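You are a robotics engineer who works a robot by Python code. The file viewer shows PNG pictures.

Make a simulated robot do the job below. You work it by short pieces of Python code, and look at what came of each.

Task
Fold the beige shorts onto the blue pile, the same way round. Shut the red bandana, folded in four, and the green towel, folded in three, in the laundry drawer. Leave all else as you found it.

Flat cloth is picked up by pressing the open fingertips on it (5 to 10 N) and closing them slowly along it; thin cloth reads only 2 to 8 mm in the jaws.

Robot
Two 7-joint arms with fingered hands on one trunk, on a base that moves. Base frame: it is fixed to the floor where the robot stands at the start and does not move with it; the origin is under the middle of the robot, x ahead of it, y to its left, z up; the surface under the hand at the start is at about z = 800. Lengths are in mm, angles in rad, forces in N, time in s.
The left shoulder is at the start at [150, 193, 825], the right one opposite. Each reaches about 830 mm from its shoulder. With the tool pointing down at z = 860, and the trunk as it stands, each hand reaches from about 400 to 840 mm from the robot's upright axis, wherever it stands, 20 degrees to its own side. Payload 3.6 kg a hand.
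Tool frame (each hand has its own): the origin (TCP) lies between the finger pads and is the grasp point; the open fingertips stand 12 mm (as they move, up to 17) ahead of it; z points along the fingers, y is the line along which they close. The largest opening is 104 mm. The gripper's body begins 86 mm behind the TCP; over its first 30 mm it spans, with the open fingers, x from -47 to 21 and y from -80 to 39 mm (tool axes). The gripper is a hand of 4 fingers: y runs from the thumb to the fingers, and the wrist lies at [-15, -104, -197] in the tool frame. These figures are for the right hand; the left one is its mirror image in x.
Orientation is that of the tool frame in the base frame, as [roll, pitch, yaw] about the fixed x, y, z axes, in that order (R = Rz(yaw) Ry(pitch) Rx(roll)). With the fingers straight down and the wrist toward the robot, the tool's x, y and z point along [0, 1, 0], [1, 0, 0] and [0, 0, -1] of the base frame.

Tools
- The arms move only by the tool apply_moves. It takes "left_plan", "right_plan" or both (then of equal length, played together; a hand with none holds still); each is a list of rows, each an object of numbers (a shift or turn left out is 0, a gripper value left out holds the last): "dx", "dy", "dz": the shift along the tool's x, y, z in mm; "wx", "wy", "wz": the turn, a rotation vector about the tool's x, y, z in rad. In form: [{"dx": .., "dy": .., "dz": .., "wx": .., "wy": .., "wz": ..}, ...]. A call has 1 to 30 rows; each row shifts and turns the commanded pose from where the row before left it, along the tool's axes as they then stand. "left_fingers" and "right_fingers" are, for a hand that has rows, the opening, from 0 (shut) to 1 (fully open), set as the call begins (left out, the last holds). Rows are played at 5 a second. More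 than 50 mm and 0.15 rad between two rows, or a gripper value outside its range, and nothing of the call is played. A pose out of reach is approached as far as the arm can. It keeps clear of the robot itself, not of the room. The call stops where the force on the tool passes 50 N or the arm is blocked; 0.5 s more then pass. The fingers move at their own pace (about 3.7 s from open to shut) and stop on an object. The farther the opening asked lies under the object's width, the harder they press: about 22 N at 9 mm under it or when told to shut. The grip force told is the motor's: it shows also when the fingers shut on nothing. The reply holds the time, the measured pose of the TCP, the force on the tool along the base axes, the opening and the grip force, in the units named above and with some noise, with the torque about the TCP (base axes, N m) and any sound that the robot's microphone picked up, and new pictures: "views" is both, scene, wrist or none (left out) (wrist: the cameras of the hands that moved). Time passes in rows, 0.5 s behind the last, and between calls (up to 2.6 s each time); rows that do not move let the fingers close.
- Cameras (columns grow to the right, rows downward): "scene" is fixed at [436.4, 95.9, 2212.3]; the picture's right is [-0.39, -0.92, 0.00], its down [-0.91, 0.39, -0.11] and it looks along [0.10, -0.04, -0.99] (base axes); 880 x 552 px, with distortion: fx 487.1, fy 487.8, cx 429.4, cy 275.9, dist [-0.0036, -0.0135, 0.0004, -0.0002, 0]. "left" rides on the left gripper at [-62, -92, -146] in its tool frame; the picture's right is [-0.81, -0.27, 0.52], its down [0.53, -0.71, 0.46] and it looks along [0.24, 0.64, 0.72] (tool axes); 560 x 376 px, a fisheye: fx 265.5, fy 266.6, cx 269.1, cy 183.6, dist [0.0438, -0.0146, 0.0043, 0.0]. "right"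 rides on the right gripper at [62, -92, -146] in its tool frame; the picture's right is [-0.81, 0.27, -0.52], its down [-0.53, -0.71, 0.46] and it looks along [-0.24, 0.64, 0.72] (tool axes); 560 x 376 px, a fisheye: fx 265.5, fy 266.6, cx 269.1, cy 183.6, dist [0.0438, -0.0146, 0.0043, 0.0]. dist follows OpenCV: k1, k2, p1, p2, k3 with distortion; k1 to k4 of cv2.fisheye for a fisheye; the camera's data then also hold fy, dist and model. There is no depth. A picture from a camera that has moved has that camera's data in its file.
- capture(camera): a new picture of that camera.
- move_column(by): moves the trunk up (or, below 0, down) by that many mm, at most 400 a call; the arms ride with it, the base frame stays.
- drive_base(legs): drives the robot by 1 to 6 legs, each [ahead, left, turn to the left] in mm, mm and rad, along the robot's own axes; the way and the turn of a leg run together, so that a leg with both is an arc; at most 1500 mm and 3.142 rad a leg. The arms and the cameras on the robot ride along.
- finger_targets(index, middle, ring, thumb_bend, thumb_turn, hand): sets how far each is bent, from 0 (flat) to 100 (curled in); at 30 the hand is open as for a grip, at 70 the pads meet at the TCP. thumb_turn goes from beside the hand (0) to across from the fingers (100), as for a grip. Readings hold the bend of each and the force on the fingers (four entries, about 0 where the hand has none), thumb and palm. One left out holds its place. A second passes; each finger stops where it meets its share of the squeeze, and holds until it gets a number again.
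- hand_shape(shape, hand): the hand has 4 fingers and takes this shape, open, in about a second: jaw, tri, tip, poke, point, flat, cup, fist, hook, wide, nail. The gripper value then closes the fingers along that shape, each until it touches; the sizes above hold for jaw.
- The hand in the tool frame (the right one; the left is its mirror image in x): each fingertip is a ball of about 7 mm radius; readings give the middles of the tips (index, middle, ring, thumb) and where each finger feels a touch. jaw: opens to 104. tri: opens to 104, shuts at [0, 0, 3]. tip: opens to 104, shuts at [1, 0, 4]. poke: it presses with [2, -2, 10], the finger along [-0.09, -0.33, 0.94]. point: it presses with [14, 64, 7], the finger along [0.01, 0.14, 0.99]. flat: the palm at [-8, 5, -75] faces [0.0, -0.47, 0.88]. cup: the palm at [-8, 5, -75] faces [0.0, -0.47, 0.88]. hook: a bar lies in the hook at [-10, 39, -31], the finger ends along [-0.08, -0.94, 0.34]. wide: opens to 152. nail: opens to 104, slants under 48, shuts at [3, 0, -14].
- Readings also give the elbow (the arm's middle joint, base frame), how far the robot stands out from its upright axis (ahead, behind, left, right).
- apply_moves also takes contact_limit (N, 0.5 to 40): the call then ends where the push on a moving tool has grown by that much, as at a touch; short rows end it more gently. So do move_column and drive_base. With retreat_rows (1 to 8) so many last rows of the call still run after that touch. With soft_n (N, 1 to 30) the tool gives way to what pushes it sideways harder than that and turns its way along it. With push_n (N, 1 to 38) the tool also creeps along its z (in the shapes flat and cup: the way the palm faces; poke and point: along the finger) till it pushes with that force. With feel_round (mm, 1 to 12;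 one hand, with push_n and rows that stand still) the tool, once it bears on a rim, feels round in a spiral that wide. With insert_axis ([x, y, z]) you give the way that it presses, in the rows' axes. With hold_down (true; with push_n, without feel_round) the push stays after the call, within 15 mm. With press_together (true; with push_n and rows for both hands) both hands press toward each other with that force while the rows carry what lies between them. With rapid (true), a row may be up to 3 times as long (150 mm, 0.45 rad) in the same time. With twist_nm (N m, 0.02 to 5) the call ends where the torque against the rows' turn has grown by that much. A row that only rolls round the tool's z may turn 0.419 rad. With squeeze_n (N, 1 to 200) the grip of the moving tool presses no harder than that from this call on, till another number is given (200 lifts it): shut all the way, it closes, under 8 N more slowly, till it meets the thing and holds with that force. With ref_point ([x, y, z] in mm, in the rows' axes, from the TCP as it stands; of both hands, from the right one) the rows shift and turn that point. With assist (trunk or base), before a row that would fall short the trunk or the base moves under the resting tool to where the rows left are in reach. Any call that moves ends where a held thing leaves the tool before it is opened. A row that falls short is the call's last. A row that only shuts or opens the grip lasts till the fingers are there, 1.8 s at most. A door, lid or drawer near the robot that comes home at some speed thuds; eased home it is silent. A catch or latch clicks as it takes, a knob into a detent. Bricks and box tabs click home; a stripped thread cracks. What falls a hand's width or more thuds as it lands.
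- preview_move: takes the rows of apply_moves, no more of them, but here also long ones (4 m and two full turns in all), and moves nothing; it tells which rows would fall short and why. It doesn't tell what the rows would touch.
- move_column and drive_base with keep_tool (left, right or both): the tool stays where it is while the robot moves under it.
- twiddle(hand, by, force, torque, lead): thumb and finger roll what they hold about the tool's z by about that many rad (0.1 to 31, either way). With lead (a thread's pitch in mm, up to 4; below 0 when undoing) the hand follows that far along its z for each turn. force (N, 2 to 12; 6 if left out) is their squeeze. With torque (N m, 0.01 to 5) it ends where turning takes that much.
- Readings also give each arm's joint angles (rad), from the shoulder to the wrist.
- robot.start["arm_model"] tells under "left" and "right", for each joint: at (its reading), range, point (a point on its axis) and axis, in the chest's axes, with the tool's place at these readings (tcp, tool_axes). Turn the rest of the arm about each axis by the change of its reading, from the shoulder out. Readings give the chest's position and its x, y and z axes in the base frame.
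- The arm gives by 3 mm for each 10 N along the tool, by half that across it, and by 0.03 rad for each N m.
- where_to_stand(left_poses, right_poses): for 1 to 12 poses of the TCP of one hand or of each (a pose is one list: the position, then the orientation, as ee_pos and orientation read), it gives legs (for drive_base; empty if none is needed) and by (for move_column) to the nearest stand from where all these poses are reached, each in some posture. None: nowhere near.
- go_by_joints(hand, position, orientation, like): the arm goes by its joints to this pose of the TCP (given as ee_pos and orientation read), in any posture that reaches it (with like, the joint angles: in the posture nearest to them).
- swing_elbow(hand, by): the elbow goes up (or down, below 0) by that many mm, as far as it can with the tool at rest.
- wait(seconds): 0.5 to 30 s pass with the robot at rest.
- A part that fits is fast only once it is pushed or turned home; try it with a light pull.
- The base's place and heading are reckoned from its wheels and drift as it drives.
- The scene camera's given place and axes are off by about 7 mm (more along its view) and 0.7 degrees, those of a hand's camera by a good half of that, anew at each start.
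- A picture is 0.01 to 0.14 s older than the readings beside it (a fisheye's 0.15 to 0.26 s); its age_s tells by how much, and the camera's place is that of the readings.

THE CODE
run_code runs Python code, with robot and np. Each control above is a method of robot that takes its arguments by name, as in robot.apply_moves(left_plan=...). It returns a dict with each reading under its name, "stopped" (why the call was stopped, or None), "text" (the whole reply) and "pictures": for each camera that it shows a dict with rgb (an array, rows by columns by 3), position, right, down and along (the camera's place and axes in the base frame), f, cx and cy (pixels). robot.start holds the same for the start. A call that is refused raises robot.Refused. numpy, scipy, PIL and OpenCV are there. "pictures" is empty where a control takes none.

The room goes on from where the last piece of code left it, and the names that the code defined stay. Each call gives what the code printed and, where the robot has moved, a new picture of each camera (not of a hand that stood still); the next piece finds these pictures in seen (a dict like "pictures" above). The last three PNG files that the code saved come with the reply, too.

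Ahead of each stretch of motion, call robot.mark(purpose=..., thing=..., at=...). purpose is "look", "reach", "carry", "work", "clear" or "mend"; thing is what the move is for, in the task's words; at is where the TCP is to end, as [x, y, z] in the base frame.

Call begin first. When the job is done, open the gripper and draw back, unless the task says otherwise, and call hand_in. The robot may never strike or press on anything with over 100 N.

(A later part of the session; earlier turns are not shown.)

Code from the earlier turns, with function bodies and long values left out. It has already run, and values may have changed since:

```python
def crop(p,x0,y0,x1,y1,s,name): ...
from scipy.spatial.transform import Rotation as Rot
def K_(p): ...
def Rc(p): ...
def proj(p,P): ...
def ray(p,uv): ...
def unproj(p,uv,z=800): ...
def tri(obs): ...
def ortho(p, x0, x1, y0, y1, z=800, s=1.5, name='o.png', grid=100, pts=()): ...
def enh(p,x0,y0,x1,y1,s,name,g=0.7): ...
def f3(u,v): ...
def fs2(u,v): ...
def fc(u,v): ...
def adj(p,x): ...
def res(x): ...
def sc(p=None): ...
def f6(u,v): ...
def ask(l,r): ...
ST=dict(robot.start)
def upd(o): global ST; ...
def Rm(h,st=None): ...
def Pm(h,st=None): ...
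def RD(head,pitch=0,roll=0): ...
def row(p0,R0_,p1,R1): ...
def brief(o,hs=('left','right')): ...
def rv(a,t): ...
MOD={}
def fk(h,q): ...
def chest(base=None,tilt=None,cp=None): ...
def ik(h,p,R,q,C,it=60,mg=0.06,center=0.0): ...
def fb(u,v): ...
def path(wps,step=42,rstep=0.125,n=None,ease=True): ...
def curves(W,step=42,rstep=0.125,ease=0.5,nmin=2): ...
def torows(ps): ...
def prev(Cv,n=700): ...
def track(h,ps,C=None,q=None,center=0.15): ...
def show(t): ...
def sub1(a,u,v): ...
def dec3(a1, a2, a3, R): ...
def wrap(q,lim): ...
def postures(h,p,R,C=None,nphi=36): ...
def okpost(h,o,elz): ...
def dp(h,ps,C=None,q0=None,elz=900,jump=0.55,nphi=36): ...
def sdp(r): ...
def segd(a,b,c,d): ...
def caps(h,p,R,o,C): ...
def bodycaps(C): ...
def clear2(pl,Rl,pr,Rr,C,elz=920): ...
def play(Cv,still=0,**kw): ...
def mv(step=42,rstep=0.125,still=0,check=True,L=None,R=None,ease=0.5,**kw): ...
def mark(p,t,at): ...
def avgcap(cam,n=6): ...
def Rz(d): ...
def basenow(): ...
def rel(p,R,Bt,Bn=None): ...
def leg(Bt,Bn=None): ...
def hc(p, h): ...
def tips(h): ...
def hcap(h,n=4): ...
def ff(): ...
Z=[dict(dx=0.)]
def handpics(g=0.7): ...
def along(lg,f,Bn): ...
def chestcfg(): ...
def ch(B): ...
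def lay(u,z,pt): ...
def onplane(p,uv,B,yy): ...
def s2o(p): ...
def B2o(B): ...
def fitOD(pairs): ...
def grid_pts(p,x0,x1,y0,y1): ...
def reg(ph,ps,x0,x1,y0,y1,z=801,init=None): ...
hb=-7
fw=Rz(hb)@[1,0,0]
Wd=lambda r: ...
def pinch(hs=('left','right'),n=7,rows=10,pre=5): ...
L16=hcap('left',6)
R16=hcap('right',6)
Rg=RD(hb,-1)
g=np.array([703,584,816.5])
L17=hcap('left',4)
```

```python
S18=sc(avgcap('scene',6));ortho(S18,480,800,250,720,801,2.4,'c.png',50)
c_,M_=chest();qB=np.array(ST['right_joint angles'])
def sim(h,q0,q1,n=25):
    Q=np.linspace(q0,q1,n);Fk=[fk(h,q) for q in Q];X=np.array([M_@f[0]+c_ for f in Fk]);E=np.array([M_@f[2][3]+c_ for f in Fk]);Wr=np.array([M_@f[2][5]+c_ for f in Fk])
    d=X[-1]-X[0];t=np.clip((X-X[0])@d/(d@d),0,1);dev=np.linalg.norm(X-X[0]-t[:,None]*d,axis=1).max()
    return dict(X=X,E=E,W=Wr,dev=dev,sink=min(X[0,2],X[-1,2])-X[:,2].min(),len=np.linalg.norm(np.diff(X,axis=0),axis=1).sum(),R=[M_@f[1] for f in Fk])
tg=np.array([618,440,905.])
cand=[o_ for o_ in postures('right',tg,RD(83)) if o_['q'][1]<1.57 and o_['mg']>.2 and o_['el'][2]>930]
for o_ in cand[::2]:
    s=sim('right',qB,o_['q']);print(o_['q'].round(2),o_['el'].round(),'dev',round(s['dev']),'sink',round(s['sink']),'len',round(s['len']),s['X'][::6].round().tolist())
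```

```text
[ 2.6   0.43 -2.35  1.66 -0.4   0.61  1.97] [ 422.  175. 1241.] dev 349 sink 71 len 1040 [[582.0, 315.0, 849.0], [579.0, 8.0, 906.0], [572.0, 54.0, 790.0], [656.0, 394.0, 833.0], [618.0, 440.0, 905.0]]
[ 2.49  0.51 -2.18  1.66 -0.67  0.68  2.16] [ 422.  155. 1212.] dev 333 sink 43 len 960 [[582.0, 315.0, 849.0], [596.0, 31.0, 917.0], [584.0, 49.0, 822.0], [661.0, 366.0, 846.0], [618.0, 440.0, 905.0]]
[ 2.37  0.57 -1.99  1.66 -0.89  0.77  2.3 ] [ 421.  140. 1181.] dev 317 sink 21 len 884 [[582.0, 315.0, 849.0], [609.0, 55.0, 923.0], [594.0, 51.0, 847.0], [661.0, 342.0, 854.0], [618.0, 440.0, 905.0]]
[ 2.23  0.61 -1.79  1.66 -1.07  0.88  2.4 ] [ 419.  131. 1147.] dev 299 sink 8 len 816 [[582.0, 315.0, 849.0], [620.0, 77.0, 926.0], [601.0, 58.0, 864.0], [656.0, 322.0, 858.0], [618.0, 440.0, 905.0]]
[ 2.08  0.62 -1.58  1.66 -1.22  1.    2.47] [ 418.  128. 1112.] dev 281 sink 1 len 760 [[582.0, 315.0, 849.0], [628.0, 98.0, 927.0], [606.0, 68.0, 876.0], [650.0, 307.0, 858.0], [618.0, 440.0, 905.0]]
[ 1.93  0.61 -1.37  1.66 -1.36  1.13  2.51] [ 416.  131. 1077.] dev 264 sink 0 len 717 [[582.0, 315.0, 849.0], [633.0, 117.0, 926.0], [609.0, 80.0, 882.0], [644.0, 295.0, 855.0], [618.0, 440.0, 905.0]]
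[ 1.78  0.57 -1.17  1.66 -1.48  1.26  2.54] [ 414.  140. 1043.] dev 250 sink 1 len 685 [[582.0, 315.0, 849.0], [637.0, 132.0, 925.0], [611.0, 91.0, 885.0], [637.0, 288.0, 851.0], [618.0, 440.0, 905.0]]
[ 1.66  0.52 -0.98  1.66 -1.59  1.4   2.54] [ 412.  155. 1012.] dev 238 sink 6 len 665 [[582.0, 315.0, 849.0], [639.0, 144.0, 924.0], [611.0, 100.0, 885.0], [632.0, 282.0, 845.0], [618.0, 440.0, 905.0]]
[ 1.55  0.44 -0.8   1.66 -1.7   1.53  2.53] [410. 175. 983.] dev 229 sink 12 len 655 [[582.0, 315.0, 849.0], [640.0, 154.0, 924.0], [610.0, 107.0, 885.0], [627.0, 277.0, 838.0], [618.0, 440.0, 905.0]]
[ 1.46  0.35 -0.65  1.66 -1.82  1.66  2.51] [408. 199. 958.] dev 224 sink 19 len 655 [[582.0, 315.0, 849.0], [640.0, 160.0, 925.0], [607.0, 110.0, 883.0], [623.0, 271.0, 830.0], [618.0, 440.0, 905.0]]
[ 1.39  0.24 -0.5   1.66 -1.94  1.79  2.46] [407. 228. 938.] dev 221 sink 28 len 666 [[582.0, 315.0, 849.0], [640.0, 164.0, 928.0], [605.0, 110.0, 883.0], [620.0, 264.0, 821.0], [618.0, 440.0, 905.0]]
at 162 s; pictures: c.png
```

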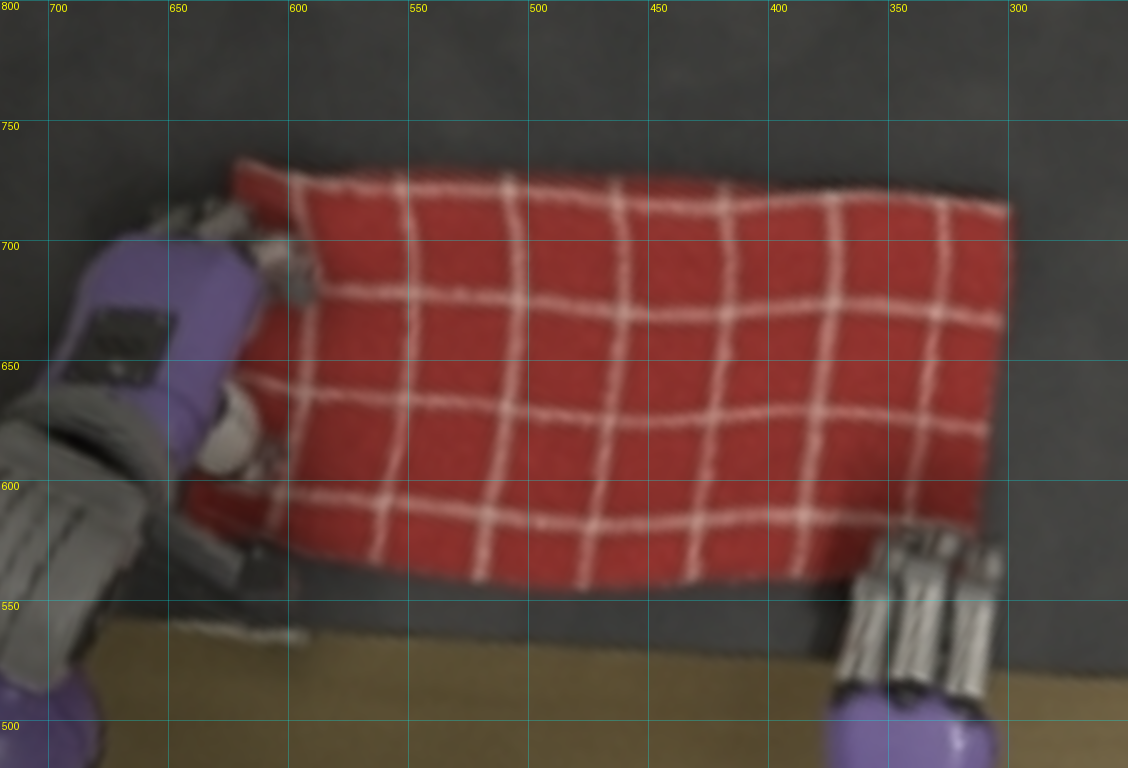

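```python
cand=[o_ for o_ in postures('right',tg,RD(83)) if o_['q'][1]<1.57 and o_['q'][5]<0 and o_['mg']>.2 and 1000<o_['el'][2]<1120]
from scipy.optimize import minimize
def cost(qm,qT):
    a=sim('right',qB,qm,9);b=sim('right',qm,qT,9);c=a['len']+b['len']
    for s in(a,b):
        c+=30*np.maximum(0,850-s['X'][1:,2]).sum()+10*np.maximum(0,900-s['W'][1:,2]).sum()+5*max(0,s['dev']-130)+10*max(0,s['sink']-10)
    c+=20*max(0,905-a['X'][-1,2])+3000*max(0,qm[1]-1.35)+60*np.linalg.norm(qm-qB)+60*np.linalg.norm(qm-qT)
    lim=MOD['right']['lim'];c+=5000*np.maximum(0,0.15-np.minimum(qm-lim[:,0],lim[:,1]-qm)).sum()
    return c
qT=cand[len(cand)//2]['q'];s=sim('right',qB,qT);print(qT.round(2),round(s['dev']),round(s['sink']),round(s['len']),s['X'][::4].round().tolist())
r=minimize(cost,qB*.42+qT*.58,args=(qT,),method='Powell',options=dict(maxfev=1500));qm=r.x
for s in(sim('right',qB,qm),sim('right',qm,qT)):print(round(s['dev']),round(s['sink']),round(s['len']),s['X'][::6].round().tolist(),s['W'][::6].round().tolist(),s['E'][::6].round().tolist())
print(qm.round(2));Rmid=sim('right',qB,qm)['R'][-1];Xmid=sim('right',qB,qm)['X'][-1];print(Rmid.round(2))
```

```text
[ 1.78  0.57 -1.17  1.66  1.66 -1.26 -0.61] 489 118 1325 [[582.0, 315.0, 849.0], [576.0, 38.0, 910.0], [439.0, -120.0, 918.0], [360.0, -99.0, 815.0], [431.0, 51.0, 732.0], [558.0, 251.0, 775.0], [618.0, 440.0, 905.0]]
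131 0 580 [[582.0, 315.0, 849.0], [605.0, 109.0, 964.0], [537.0, -20.0, 1029.0], [508.0, -26.0, 1012.0], [567.0, 78.0, 1022.0]] [[360.0, 327.0, 877.0], [414.0, 225.0, 969.0], [412.0, 165.0, 1049.0], [405.0, 153.0, 1098.0], [418.0, 186.0, 1149.0]] [[399.0, 113.0, 1068.0], [322.0, 53.0, 1183.0], [212.0, 21.0, 1201.0], [157.0, 9.0, 1138.0], [198.0, 14.0, 1071.0]]
65 10 413 [[567.0, 78.0, 1022.0], [594.0, 147.0, 945.0], [613.0, 242.0, 905.0], [620.0, 344.0, 895.0], [618.0, 440.0, 905.0]] [[418.0, 186.0, 1149.0], [472.0, 190.0, 1128.0], [528.0, 219.0, 1111.0], [580.0, 270.0, 1102.0], [620.0, 335.0, 1102.0]] [[198.0, 14.0, 1071.0], [248.0, 30.0, 1037.0], [306.0, 57.0, 1021.0], [363.0, 94.0, 1024.0], [414.0, 140.0, 1043.0]]
[ 1.15  1.34 -0.42  2.36  0.47 -1.53  0.87]
[[ 0.42  0.87  0.26]
 [ 0.84 -0.26 -0.47]
 [-0.34  0.42 -0.84]]
at 162 s; pictures: none, as the robot has not moved
```

```python
pl=Pm('left')
mark('reach','red bandana',[735,445,812])
o=mv(L=[(pl+[0,0,25],RD(hb,0)),(np.array([712,535,890.]),RD(-50,0)),(np.array([738,452,900.]),RD(-96))],step=35,left_fingers=0.55)
eul=lambda R:[float(a) for a in Rot.from_matrix(R).as_euler('xyz')]
mark('reach','red bandana',[620,455,812])
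o=brief(robot.go_by_joints(hand='right',position=[float(a) for a in Xmid],orientation=eul(Rmid),like=[float(a) for a in qm]),('right',))
s=sim('right',np.array(ST['right_joint angles']),qT);print(round(s['dev']),round(s['sink']),s['X'][::6].round().tolist())
if s['sink']<40 and s['dev']<150:
    o=brief(robot.go_by_joints(hand='right',position=[float(a) for a in tg],orientation=eul(RD(83)),like=[float(a) for a in qT]),('right',))
```

```text
15 rows: every row is in reach
t 165.2 stopped: None | base [119.8, 525.7, -0.136] chest [181.1, 514.8, 1133.5]
  left [738.2, 452.3, 896.3] [-3.138, 0.01, -0.101] F [0.1, 0.3, 0.4] w 57.7 g 0.0 q [1.69, 0.11, -0.57, 0.93, 1.18, -1.62, -1.01] el [518.0, 682.0, 1016.0]
  # left joints allow a turn about the tool's z of: [0.349, -2.618]
t 169.6 stopped: None | base [119.9, 525.7, -0.136] chest [181.1, 514.8, 1133.5]
  right [567.2, 78.7, 1021.6] [2.676, 0.343, 1.11] F [-0.1, -0.1, 0.6] w 32.2 g 0.0 q [1.12, 1.33, -0.38, 2.37, 0.47, -1.54, 0.86] el [199.0, 15.0, 1067.0]
65 10 [[567.0, 79.0, 1022.0], [594.0, 147.0, 945.0], [613.0, 244.0, 905.0], [620.0, 346.0, 895.0], [618.0, 440.0, 905.0]]
t 171.7 stopped: None | base [119.8, 525.6, -0.136] chest [181.0, 514.7, 1134.0]
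  right [617.8, 440.1, 904.9] [-3.142, 0.003, 3.021] F [-0.3, -0.4, 0.5] w 32.2 g 0.0 q [1.75, 0.56, -1.12, 1.66, 1.63, -1.3, -0.61] el [414.0, 143.0, 1036.0]
at 172 s; pictures: scene, right, left
```

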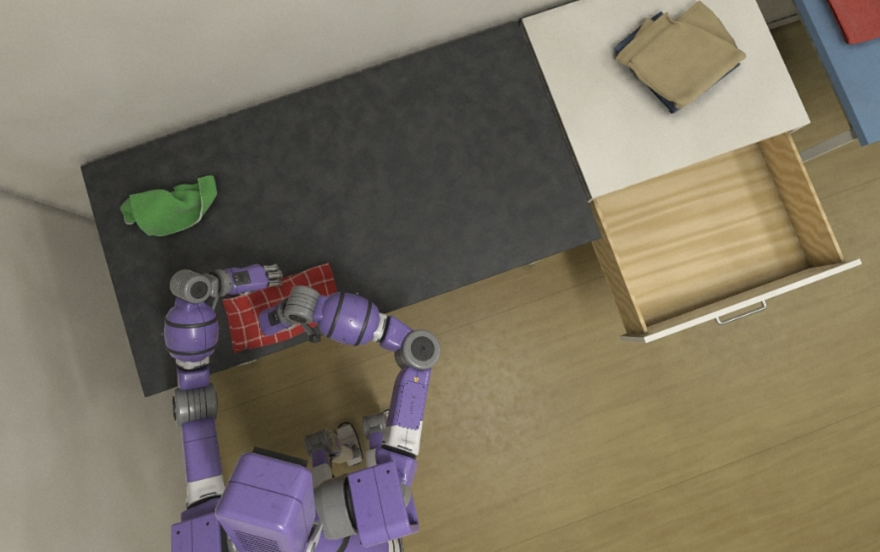

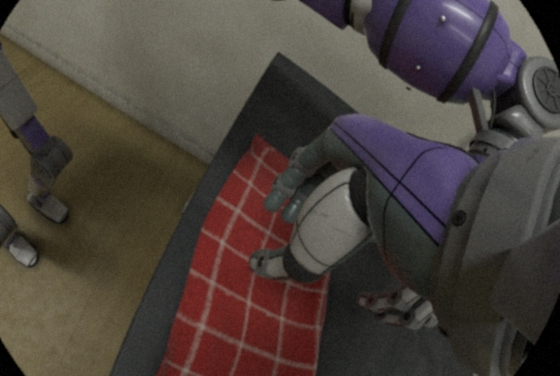

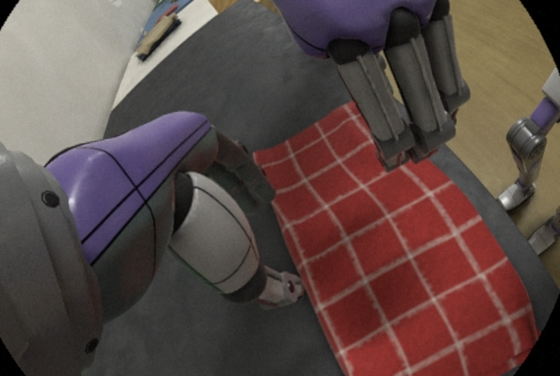

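```python
L19=hcap('left',4);R19=hcap('right',4);T=np.r_[tips('left'),tips('right')]
ortho(L19,550,810,260,660,804,3,'a.png',20,T);ortho(R19,550,810,260,660,803,3,'b.png',20,T)
```

```text
at 172 s; pictures: a.png, b.png
```

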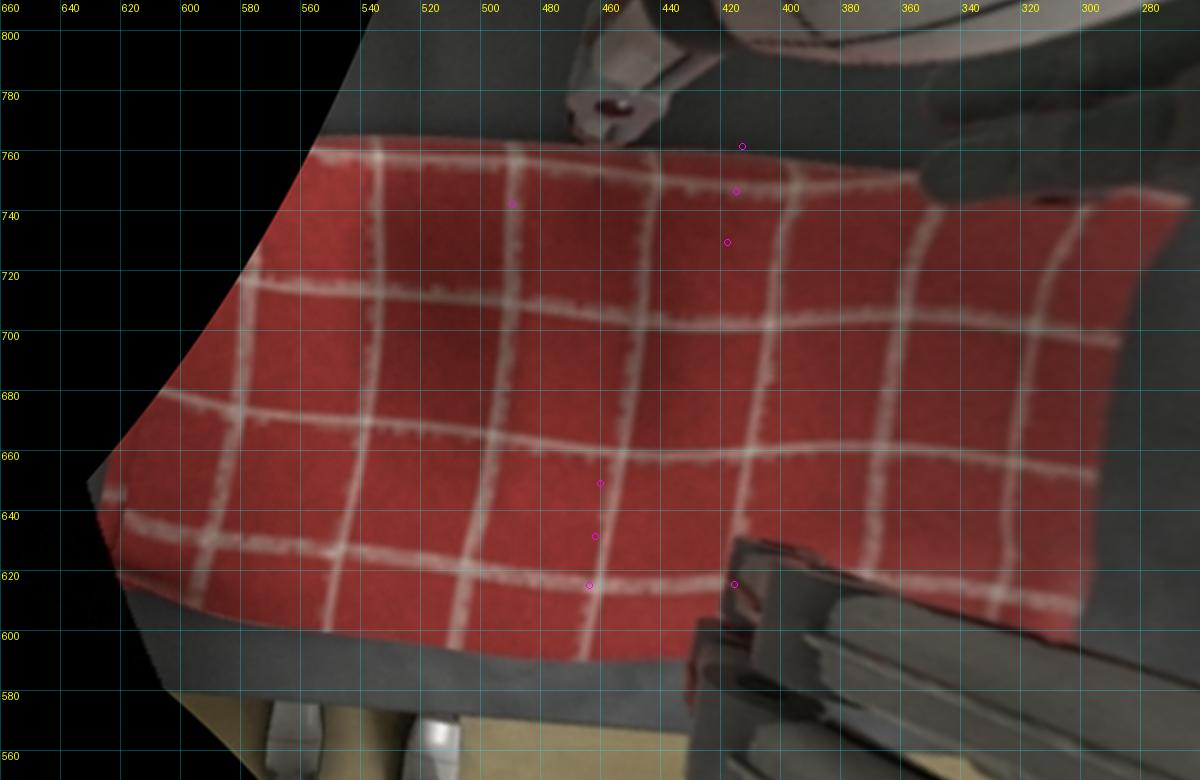

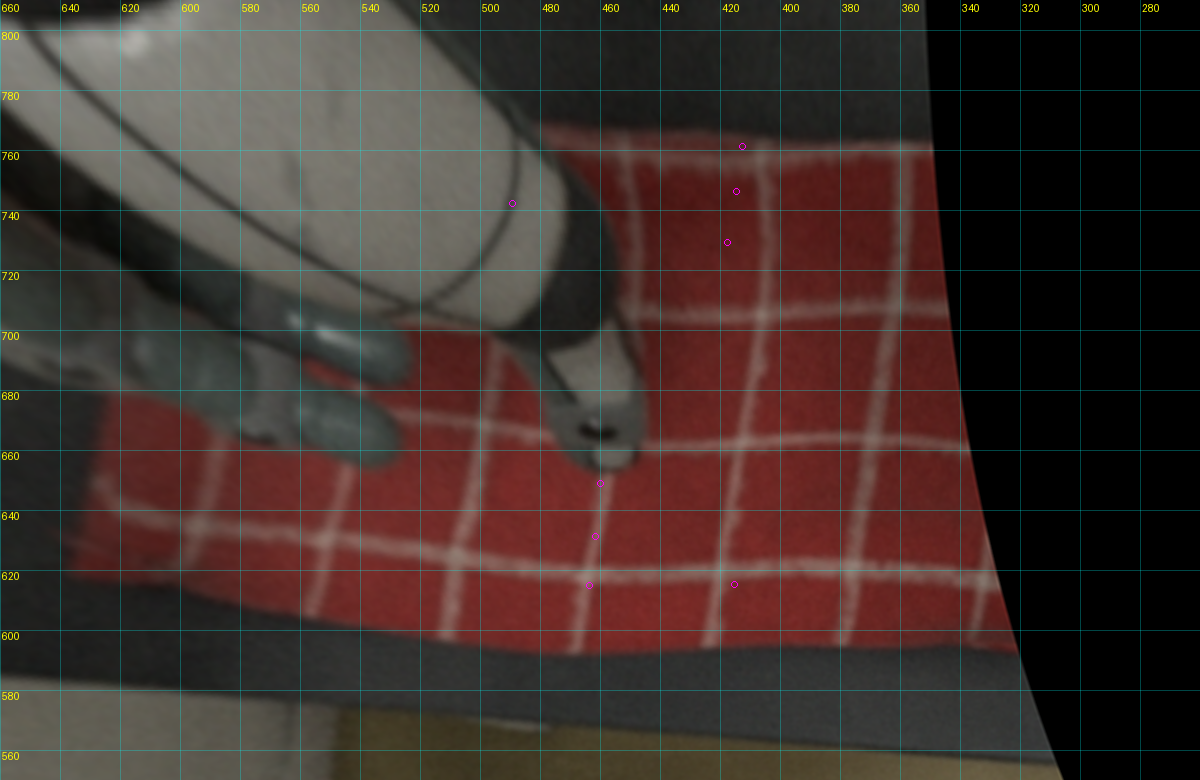

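```python
gl=np.array([731,444,819.]);gr=np.array([628,458,819.]);Rl=RD(-97);Rr=RD(83)
mark('reach','red bandana',gr)
o=mv(L=[(gl+[2,2,35],Rl),(gl,Rl)],R=[(gr+[-2,-2,35],Rr),(gr,Rr)],step=18,right_fingers=0.55)
mark('work','red bandana',gr)
o=pinch(n=8,rows=11,pre=6);ff()
_=handpics(0.7)
ortho(sc(),480,800,250,720,801,2.4,'c.png',50)
```

```text
7 rows: every row is in reach
t 173.6 stopped: None | base [119.8, 525.7, -0.136] chest [181.0, 514.8, 1134.0]
  left [730.8, 443.8, 818.6] [3.142, 0.002, -0.12] F [-0.1, 0.3, 0.4] w 57.7 g 0.0 q [1.57, 0.09, -0.59, 0.88, 1.14, -1.5, -1.13] el [503.0, 677.0, 982.0]
  right [628.1, 458.4, 818.9] [-3.142, 0.002, 3.019] F [-0.3, -0.2, 0.4] w 55.6 g 0.1 q [1.61, 0.49, -1.17, 1.54, 1.53, -1.18, -0.71] el [411.0, 165.0, 995.0]
  # left joints allow a turn about the tool's z of: [0.175, -1.222]
  # right joints allow a turn about the tool's z of: [2.094, -1.396]
t 175.4 stopped: None | base [119.9, 525.7, -0.136] chest [179.9, 514.9, 1134.1]
  left [730.5, 443.0, 812.0] [3.133, -0.002, -0.122] F [-0.4, 0.9, 7.8] w 56.3 g 0.0 q [1.56, 0.08, -0.59, 0.87, 1.14, -1.48, -1.15] el [501.0, 676.0, 980.0]
  right [627.9, 458.5, 812.9] [3.136, 0.002, 3.019] F [0.6, -0.4, 10.0] w 57.0 g 0.1 q [1.6, 0.48, -1.17, 1.53, 1.53, -1.17, -0.72] el [409.0, 166.0, 991.0]
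  # left joints allow a turn about the tool's z of: [0.175, -1.222]
  # right joints allow a turn about the tool's z of: [2.094, -1.396]
t 180.7 stopped: None | base [119.9, 525.7, -0.136] chest [180.0, 514.9, 1134.1]
  left [730.9, 443.0, 812.8] [3.14, -0.003, -0.122] F [-1.2, 0.3, 8.9] w 0.0 g 22.4 q [1.57, 0.08, -0.59, 0.87, 1.14, -1.48, -1.14] el [502.0, 675.0, 981.0]
  right [628.7, 458.3, 813.5] [3.142, 0.0, 3.019] F [1.0, 0.3, 8.3] w 0.0 g 22.7 q [1.6, 0.48, -1.17, 1.52, 1.52, -1.18, -0.72] el [410.0, 167.0, 992.0]
  # left joints allow a turn about the tool's z of: [0.175, -1.222]
  # right joints allow a turn about the tool's z of: [2.094, -1.396]
   left ff [0.0, 0.1, 0.0, 0.0, 0.2, 0.0] tips [[725.0, 440.0, 809.0], [741.0, 438.0, 809.0], [758.0, 440.0, 813.0], [730.0, 454.0, 809.0]]
   right ff [0.0, 0.0, 0.0, 0.1, 0.0, 0.0] tips [[623.0, 462.0, 810.0], [642.0, 460.0, 810.0], [657.0, 455.0, 813.0], [627.0, 446.0, 811.0]]
at 181 s; pictures: scene, right, left, a.png, b.png, c.png
```

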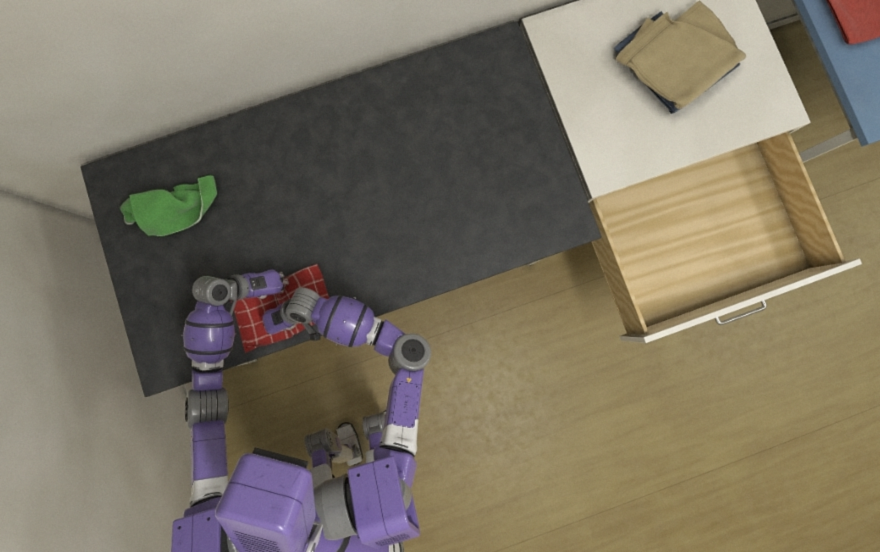

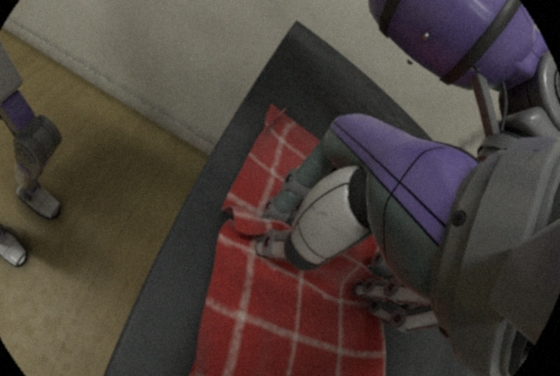

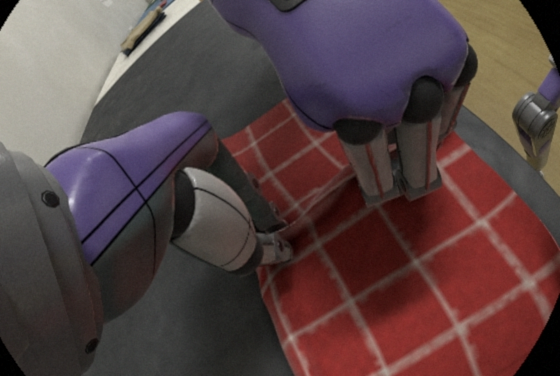

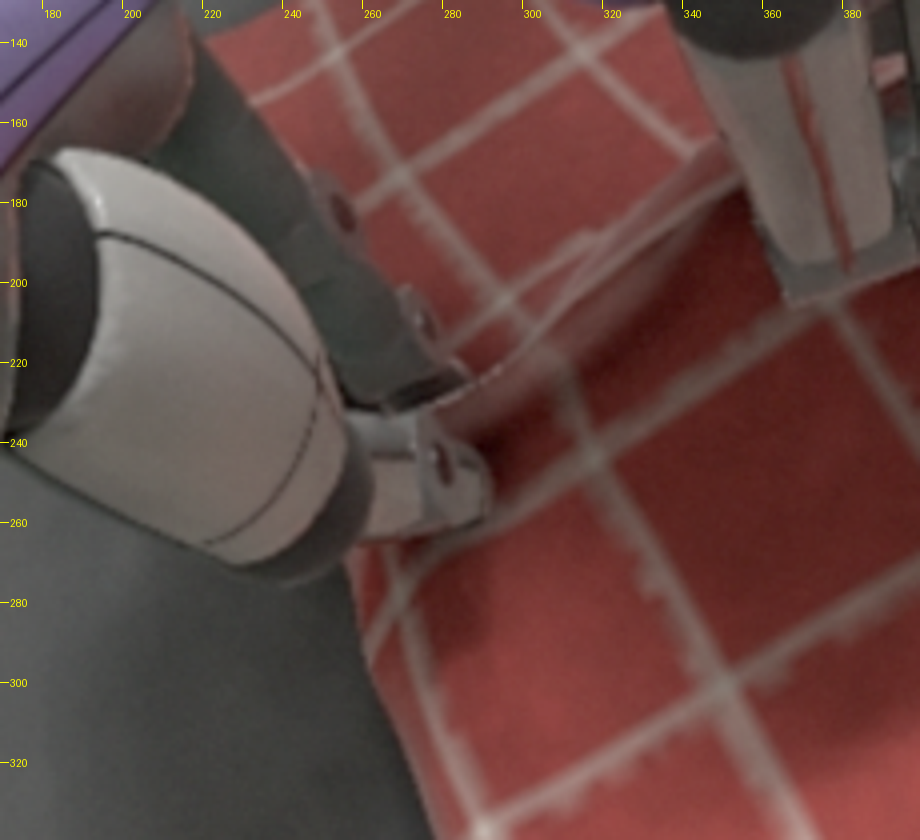

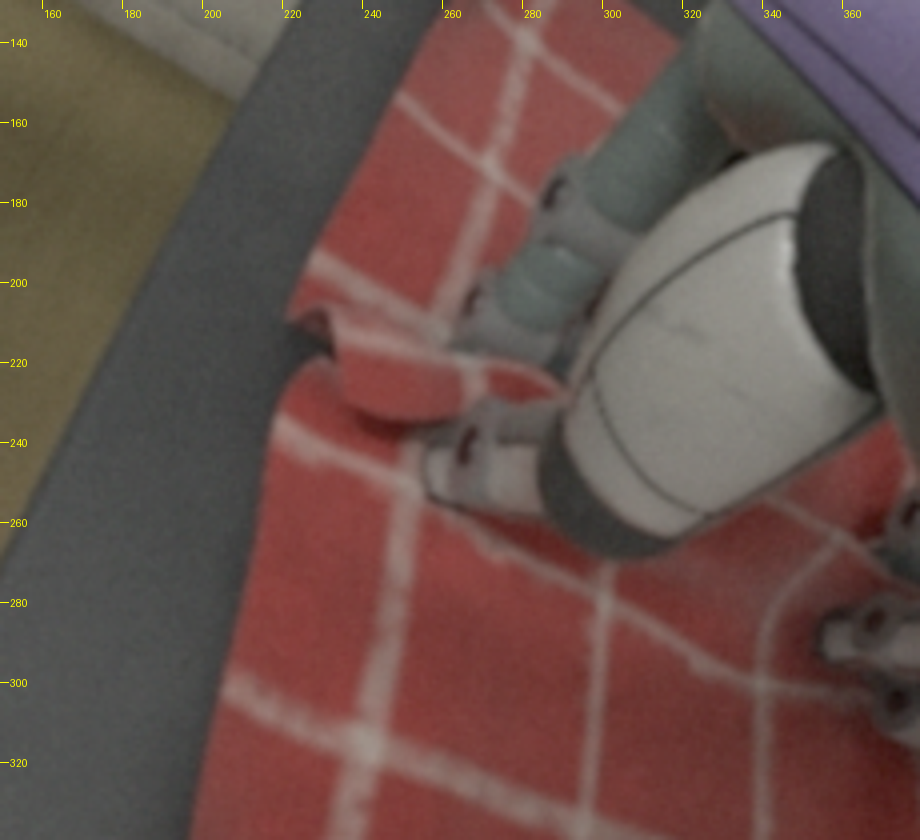

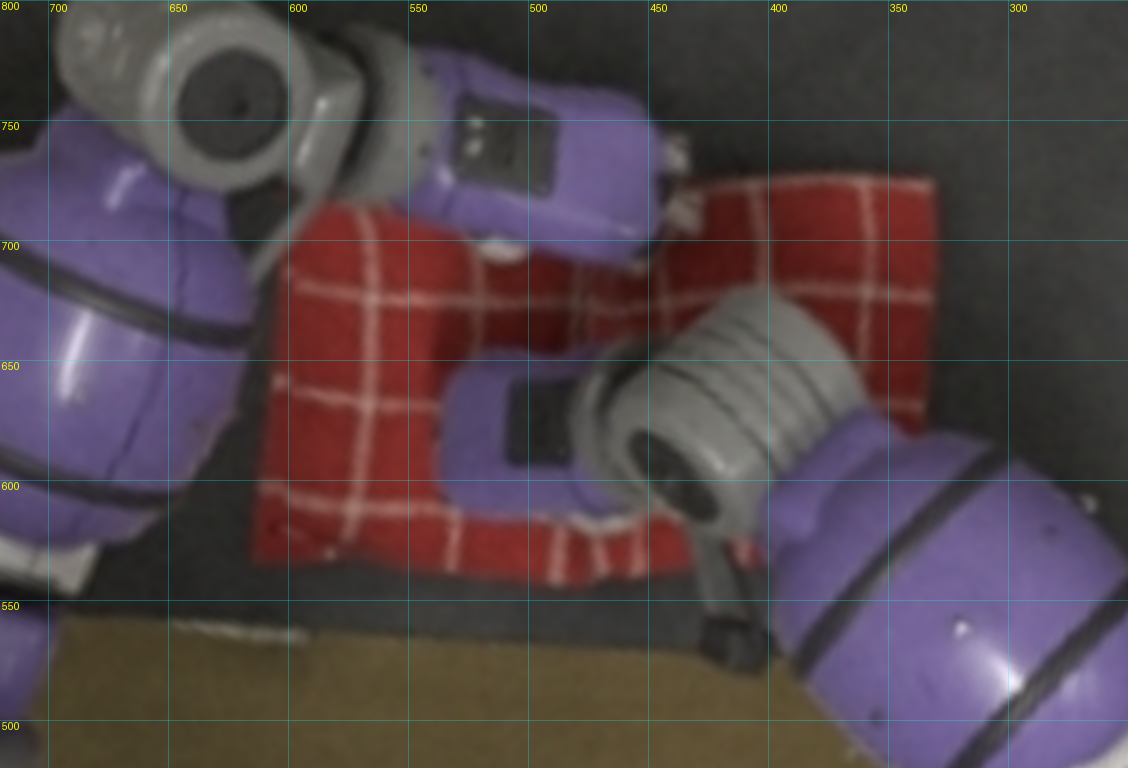

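```python
gl,gr=Pm('left'),Pm('right')
mark('carry','red bandana',gr+[0,0,175])
o=mv(L=[(gl+[0,-3,25],Rl),(gl+[0,-4,108],Rl)],R=[(gr+[0,3,25],Rr),(gr+[0,4,108],Rr)],step=18)
o=brief(robot.move_column(by=70));CP,TL=chestcfg();print(CP,TL)
```

```text
8 rows: every row is in reach
t 182.7 stopped: None | base [119.8, 525.7, -0.136] chest [181.0, 514.8, 1134.0]
  left [731.0, 440.1, 916.5] [3.142, 0.0, -0.12] F [-0.5, 0.6, -0.2] w 0.0 g 22.1 q [1.7, 0.09, -0.55, 0.97, 1.17, -1.65, -0.98] el [519.0, 675.0, 1021.0]
  right [628.2, 461.8, 918.1] [-3.14, -0.004, 3.019] F [-0.1, -0.1, 0.1] w 0.0 g 21.9 q [1.76, 0.48, -1.08, 1.6, 1.6, -1.34, -0.58] el [429.0, 165.0, 1036.0]
  # left joints allow a turn about the tool's z of: [0.349, -1.222]
  # right joints allow a turn about the tool's z of: [2.094, -1.222]
t 184.2 stopped: None | base [119.9, 525.7, -0.136] chest [167.2, 516.7, 1202.6]
  left [731.6, 439.6, 985.2] [3.14, 0.003, -0.12] F [0.0, 0.1, 0.0] w 0.0 g 22.3 q [1.64, 0.01, -0.42, 0.83, 1.03, -1.68, -1.08] el [506.0, 655.0, 1101.0]
  right [629.2, 461.6, 986.3] [-3.14, 0.002, 3.019] F [0.2, -0.1, 0.2] w 0.0 g 21.9 q [1.52, 0.35, -0.82, 1.53, 1.42, -1.54, -0.63] el [417.0, 201.0, 1065.0]
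[  48.08347371   -2.50390806 1202.6       ] 25.94447977237001
at 184 s; pictures: scene, right, left
```

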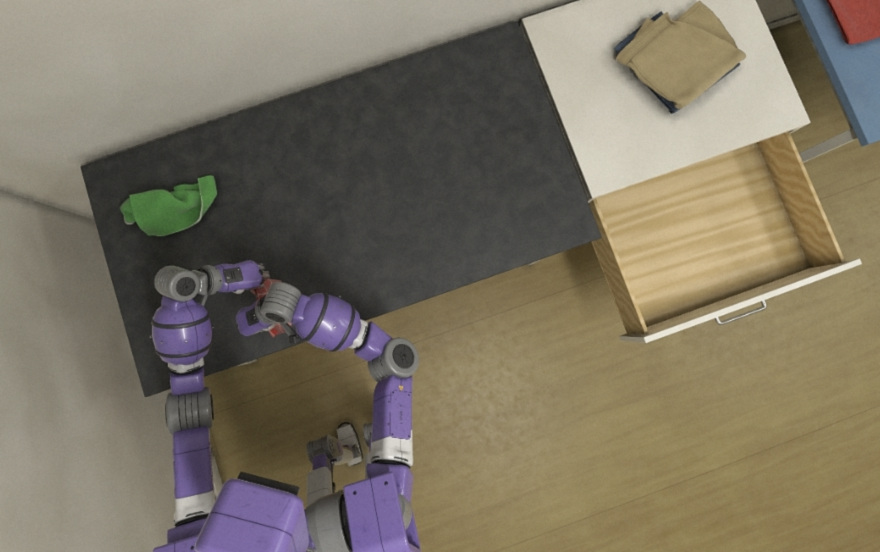

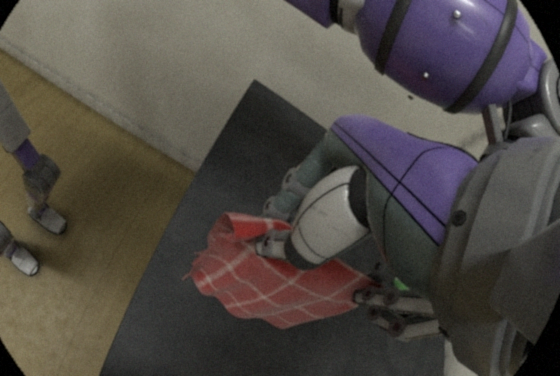

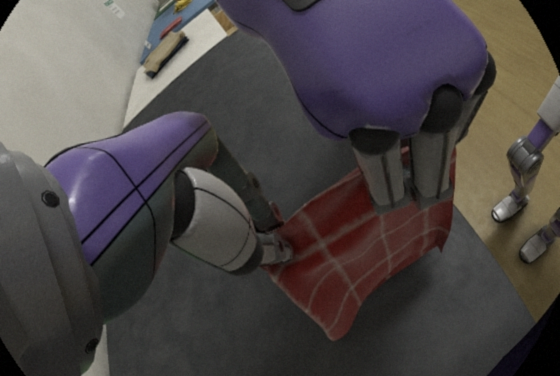

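```python
B6=B2o((0,-625,-3.4));print(B6)
def bl(B,xr,yr,z,t):
    O=np.array([B[0],B[1],0]);M=Rz(B[2])
    return (O+M@[xr+104,yr,z],RD(B[2]-90,-t)),(O+M@[xr,yr,z],RD(B[2]+90,t))
for args in((325,55,760,10),(325,-65,622,25),(325,-65,622,35)):
    a,b=bl(B6,*args);print(args,clear2(*a,*b,ch(B6),850))
mark('carry','red bandana',bl(B6,325,-65,622,25)[1][0])
o=brief(robot.drive_base(legs=[leg(B6)]))
```

```text
(np.float64(1.6478102997842825), np.float64(-620.0662698836232), np.float64(-5.298917970502454))
(325, 55, 760, 10) [14, 50, 160, 14, 443, 393, 19, 14]
(325, -65, 622, 25) [14, 79, 165, 14, 569, 518, 16, 17]
(325, -65, 622, 35) [14, 115, 165, 14, 588, 548, 12, 19]
t 194.9 stopped: None | base [-12.1, -637.4, -0.11] chest [33.8, -643.1, 1202.6]
  left [599.8, -704.5, 986.0] [3.142, 0.002, -0.092] F [-0.3, 0.1, 0.2] w 0.0 g 21.8 q [1.64, 0.01, -0.43, 0.84, 1.03, -1.68, -1.07] el [369.0, -495.0, 1101.0]
  right [496.9, -685.2, 987.5] [3.142, 0.0, 3.047] F [-0.1, -0.4, 0.4] w 0.0 g 21.8 q [1.52, 0.35, -0.82, 1.53, 1.42, -1.54, -0.63] el [293.0, -951.0, 1066.0]
at 195 s; pictures: scene, right, left
```

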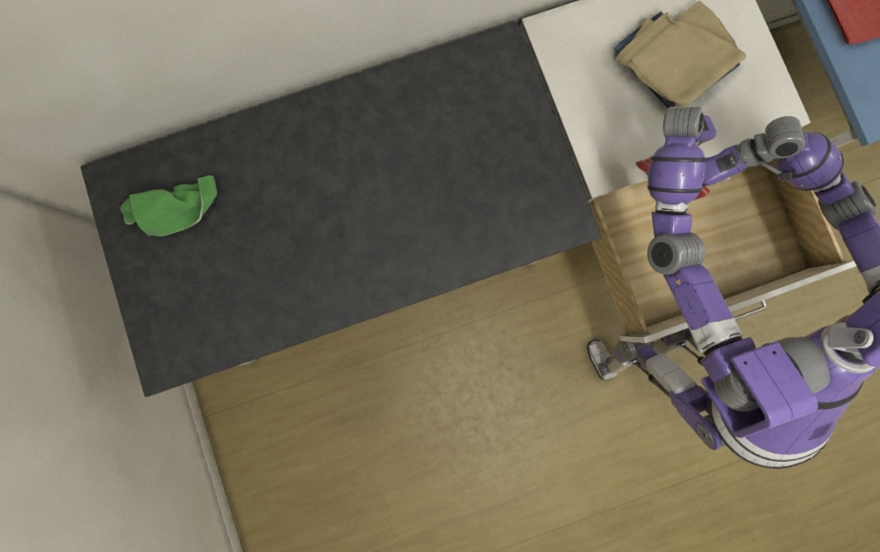

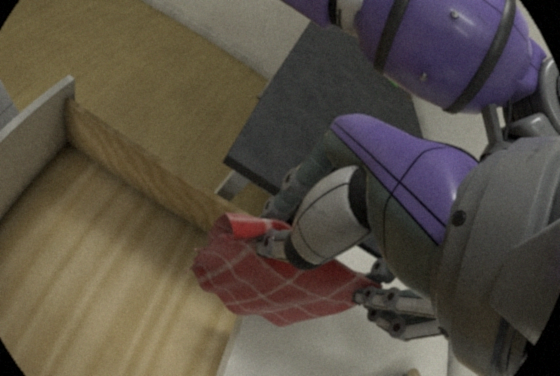

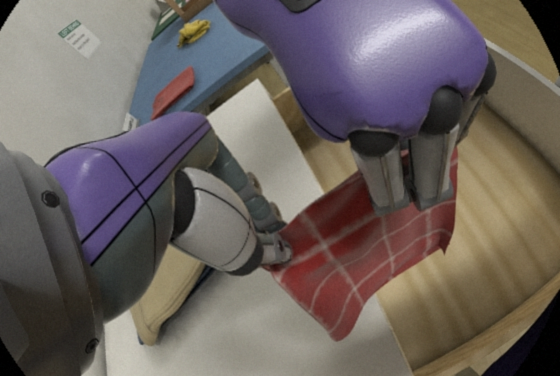

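```python
L20=hcap('left',6);R20=hcap('right',6);S20=sc(avgcap('scene',4))
enh(R20,0,40,280,376,4,'a.png',0.8)
ortho(R20,50,700,-1000,-350,769,1.6,'b.png',50)
ortho(L20,50,700,-1300,-400,769,1.5,'c.png',50)
```

```text
at 196 s; pictures: a.png, b.png, c.png
```

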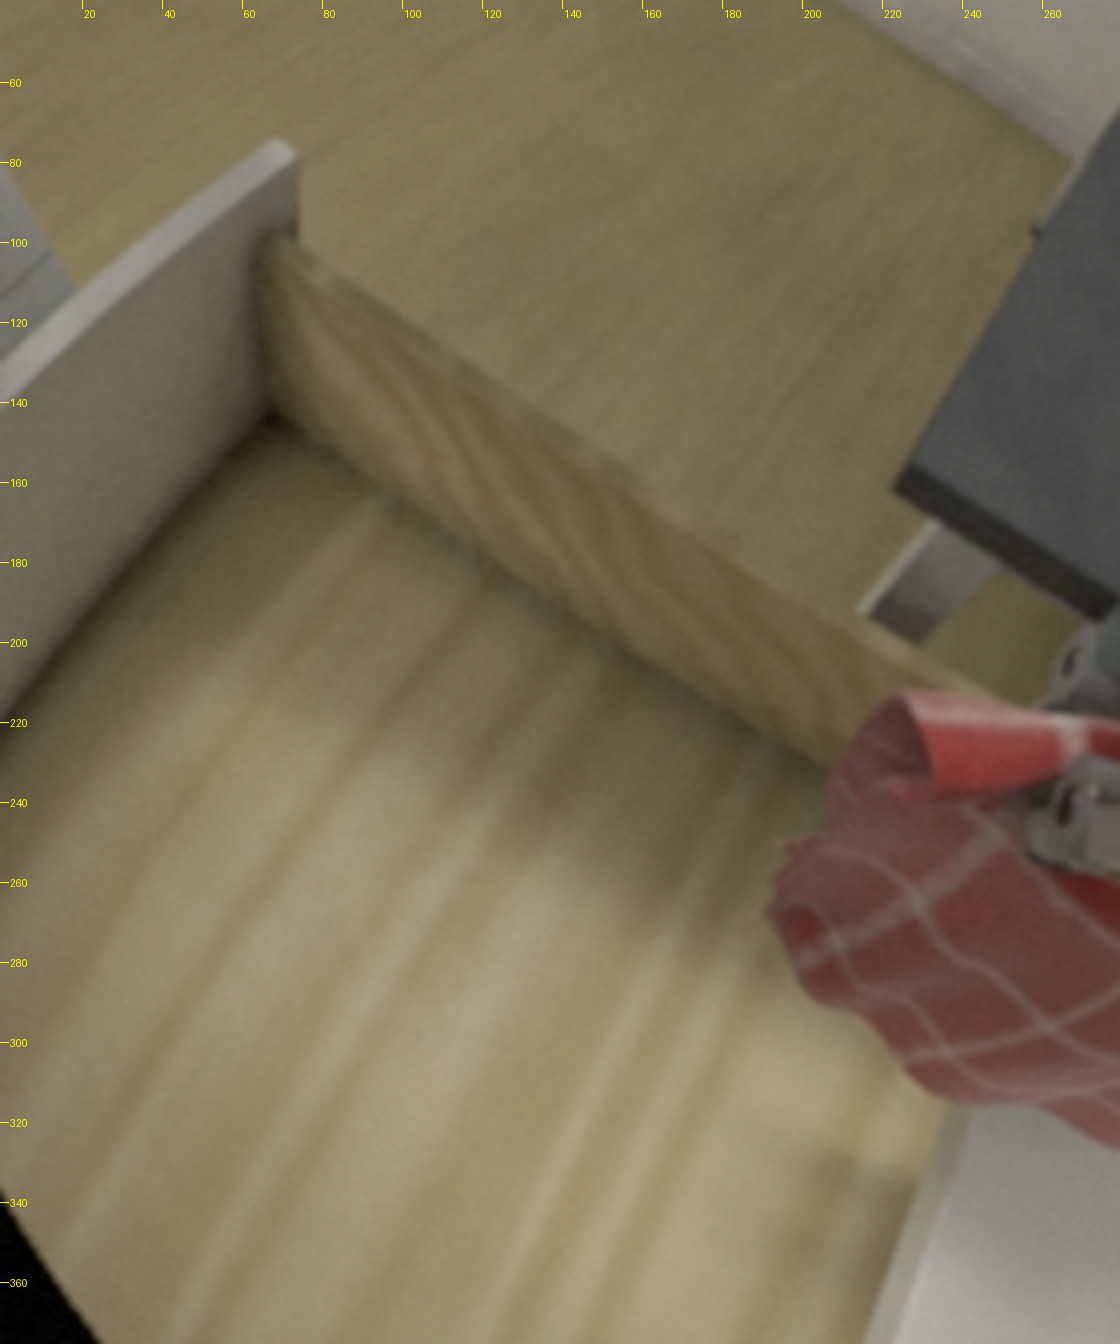

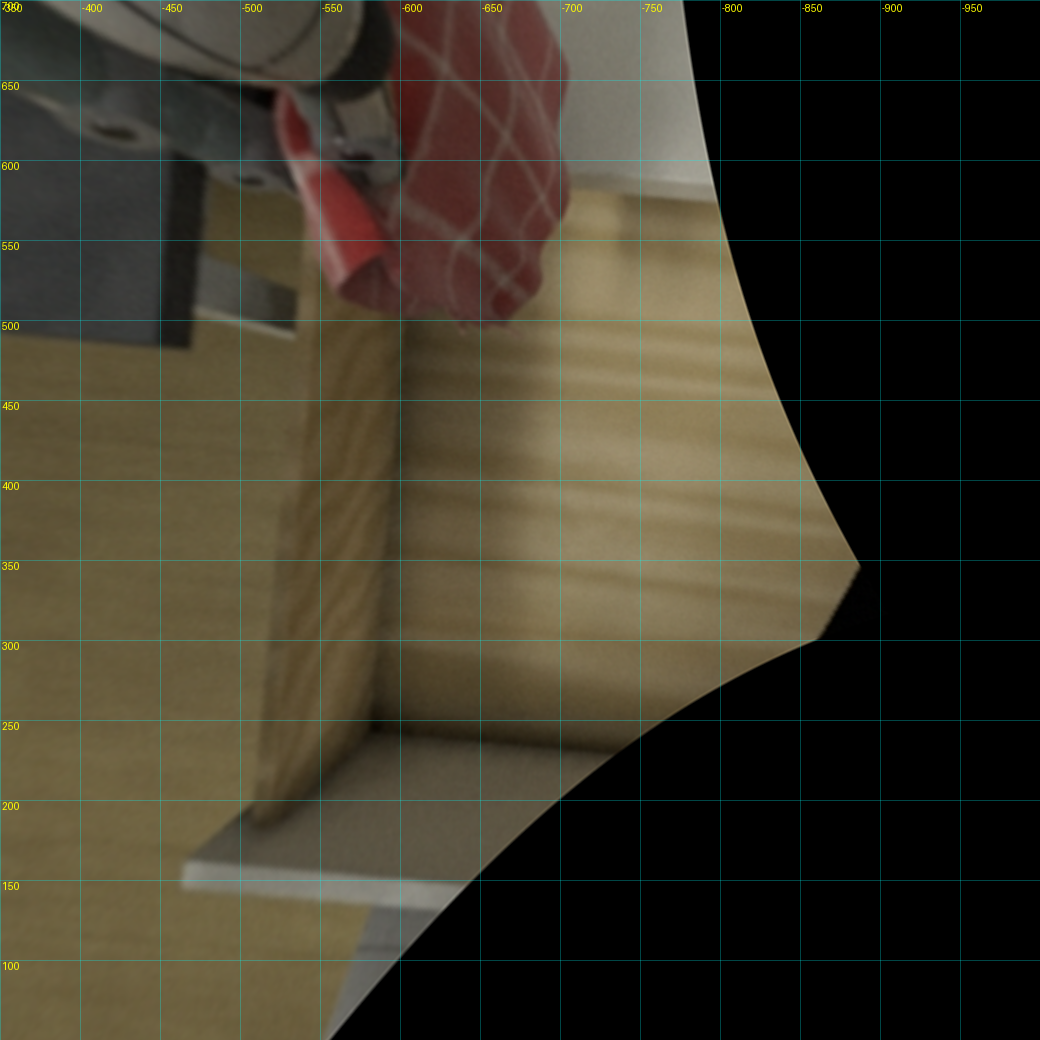

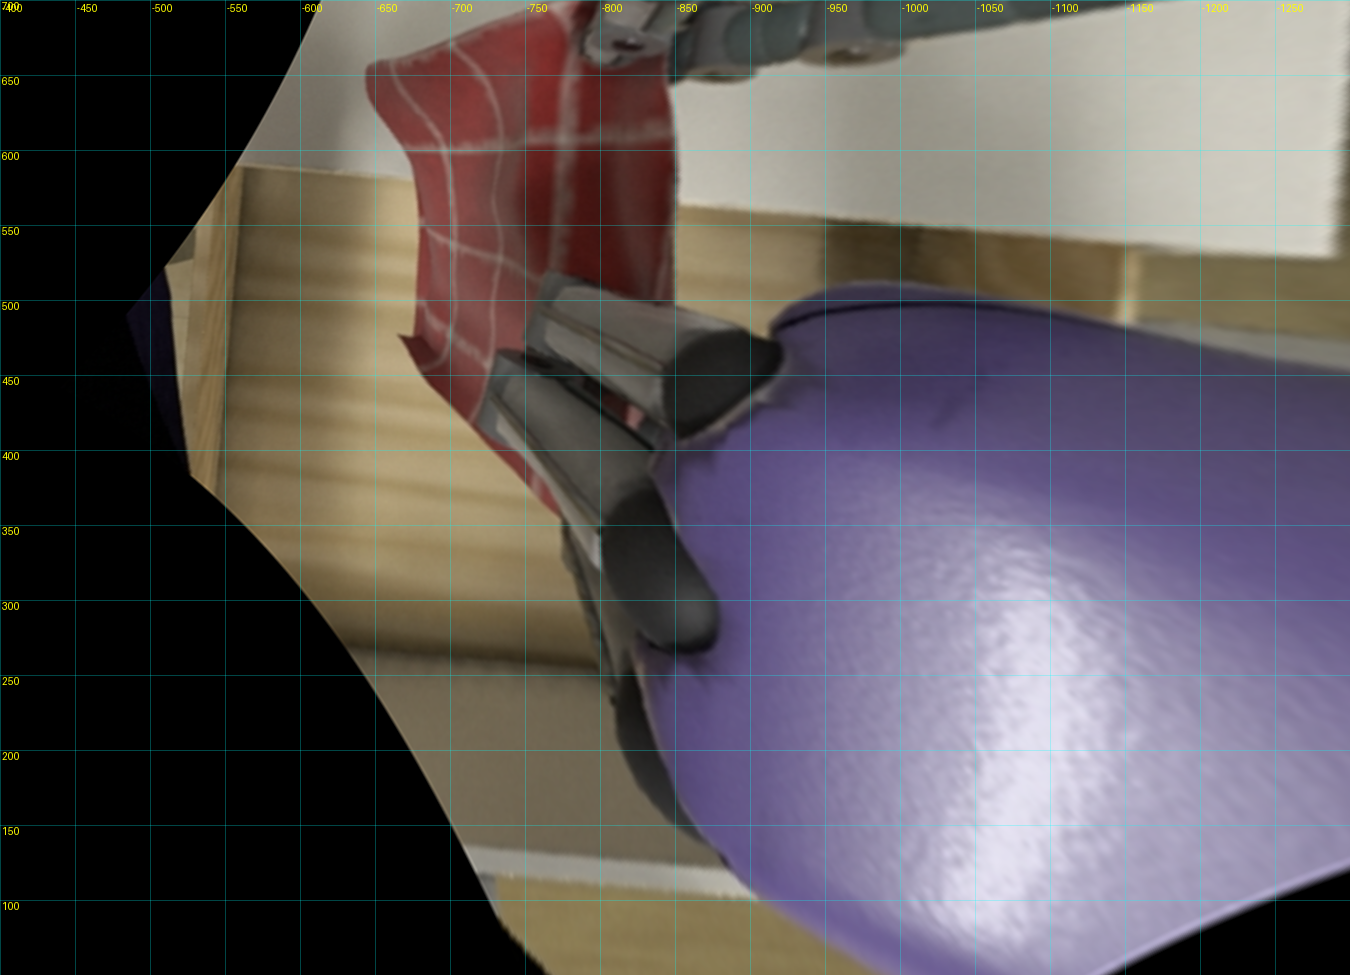

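```python
Dc=np.array([159,-498,0.]);hd_=-5.5;ex=Rz(hd_)@[1,0,0];ey=Rz(hd_)@[0,1,0]
dl=Rz(-ST['robot x, y, heading'][2]*57.3)@(Pm('left')-Pm('right'));print(dl)
def bl(x,y,z,t):
    r=Dc+ex*x+ey*y+[0,0,z];return (r+ex*104.5-ey*9,RD(hd_-90,-t)),(r,RD(hd_+90,t))
W1=[bl(270,-120,950,4),bl(190,-62,860,14),bl(175,-48,775,22)]
W2=[bl(175,*p) for p in((-50,748,24),(-62,734,25),(-85,720,26),(-118,692,27),(-150,658,28),(-172,635,28),(-182,624,28))]
prev(curves({'left':[w[0] for w in W1+W2],'right':[w[1] for w in W1+W2]},step=25))
o=mv(L=[w[0] for w in W1],R=[w[1] for w in W1],step=25)
```

```text
[104.39686759  -7.88631963  -1.5       ]
23 rows: every row is in reach
14 rows: every row is in reach
t 198.9 stopped: None | base [-12.0, -637.3, -0.11] chest [33.7, -642.7, 1202.2]
  left [431.4, -581.1, 774.3] [-2.758, 0.002, -0.097] F [-2.3, -14.3, -1.7] w 0.0 g 21.8 q [1.02, 0.48, -0.81, 1.71, 0.92, -1.57, -0.75] el [256.0, -347.0, 962.0]
  right [328.2, -562.5, 774.1] [2.761, 0.0, 3.047] F [-0.3, -0.1, 0.3] w 0.0 g 22.4 q [0.81, 0.41, -1.0, 1.81, 1.2, -0.83, -0.83] el [136.0, -951.0, 921.0]
  # left joints allow a turn about the tool's z of: [2.618, -1.222]
  # right joints allow a turn about the tool's z of: [1.047, -1.222]
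at 199 s; pictures: scene, right, left
```

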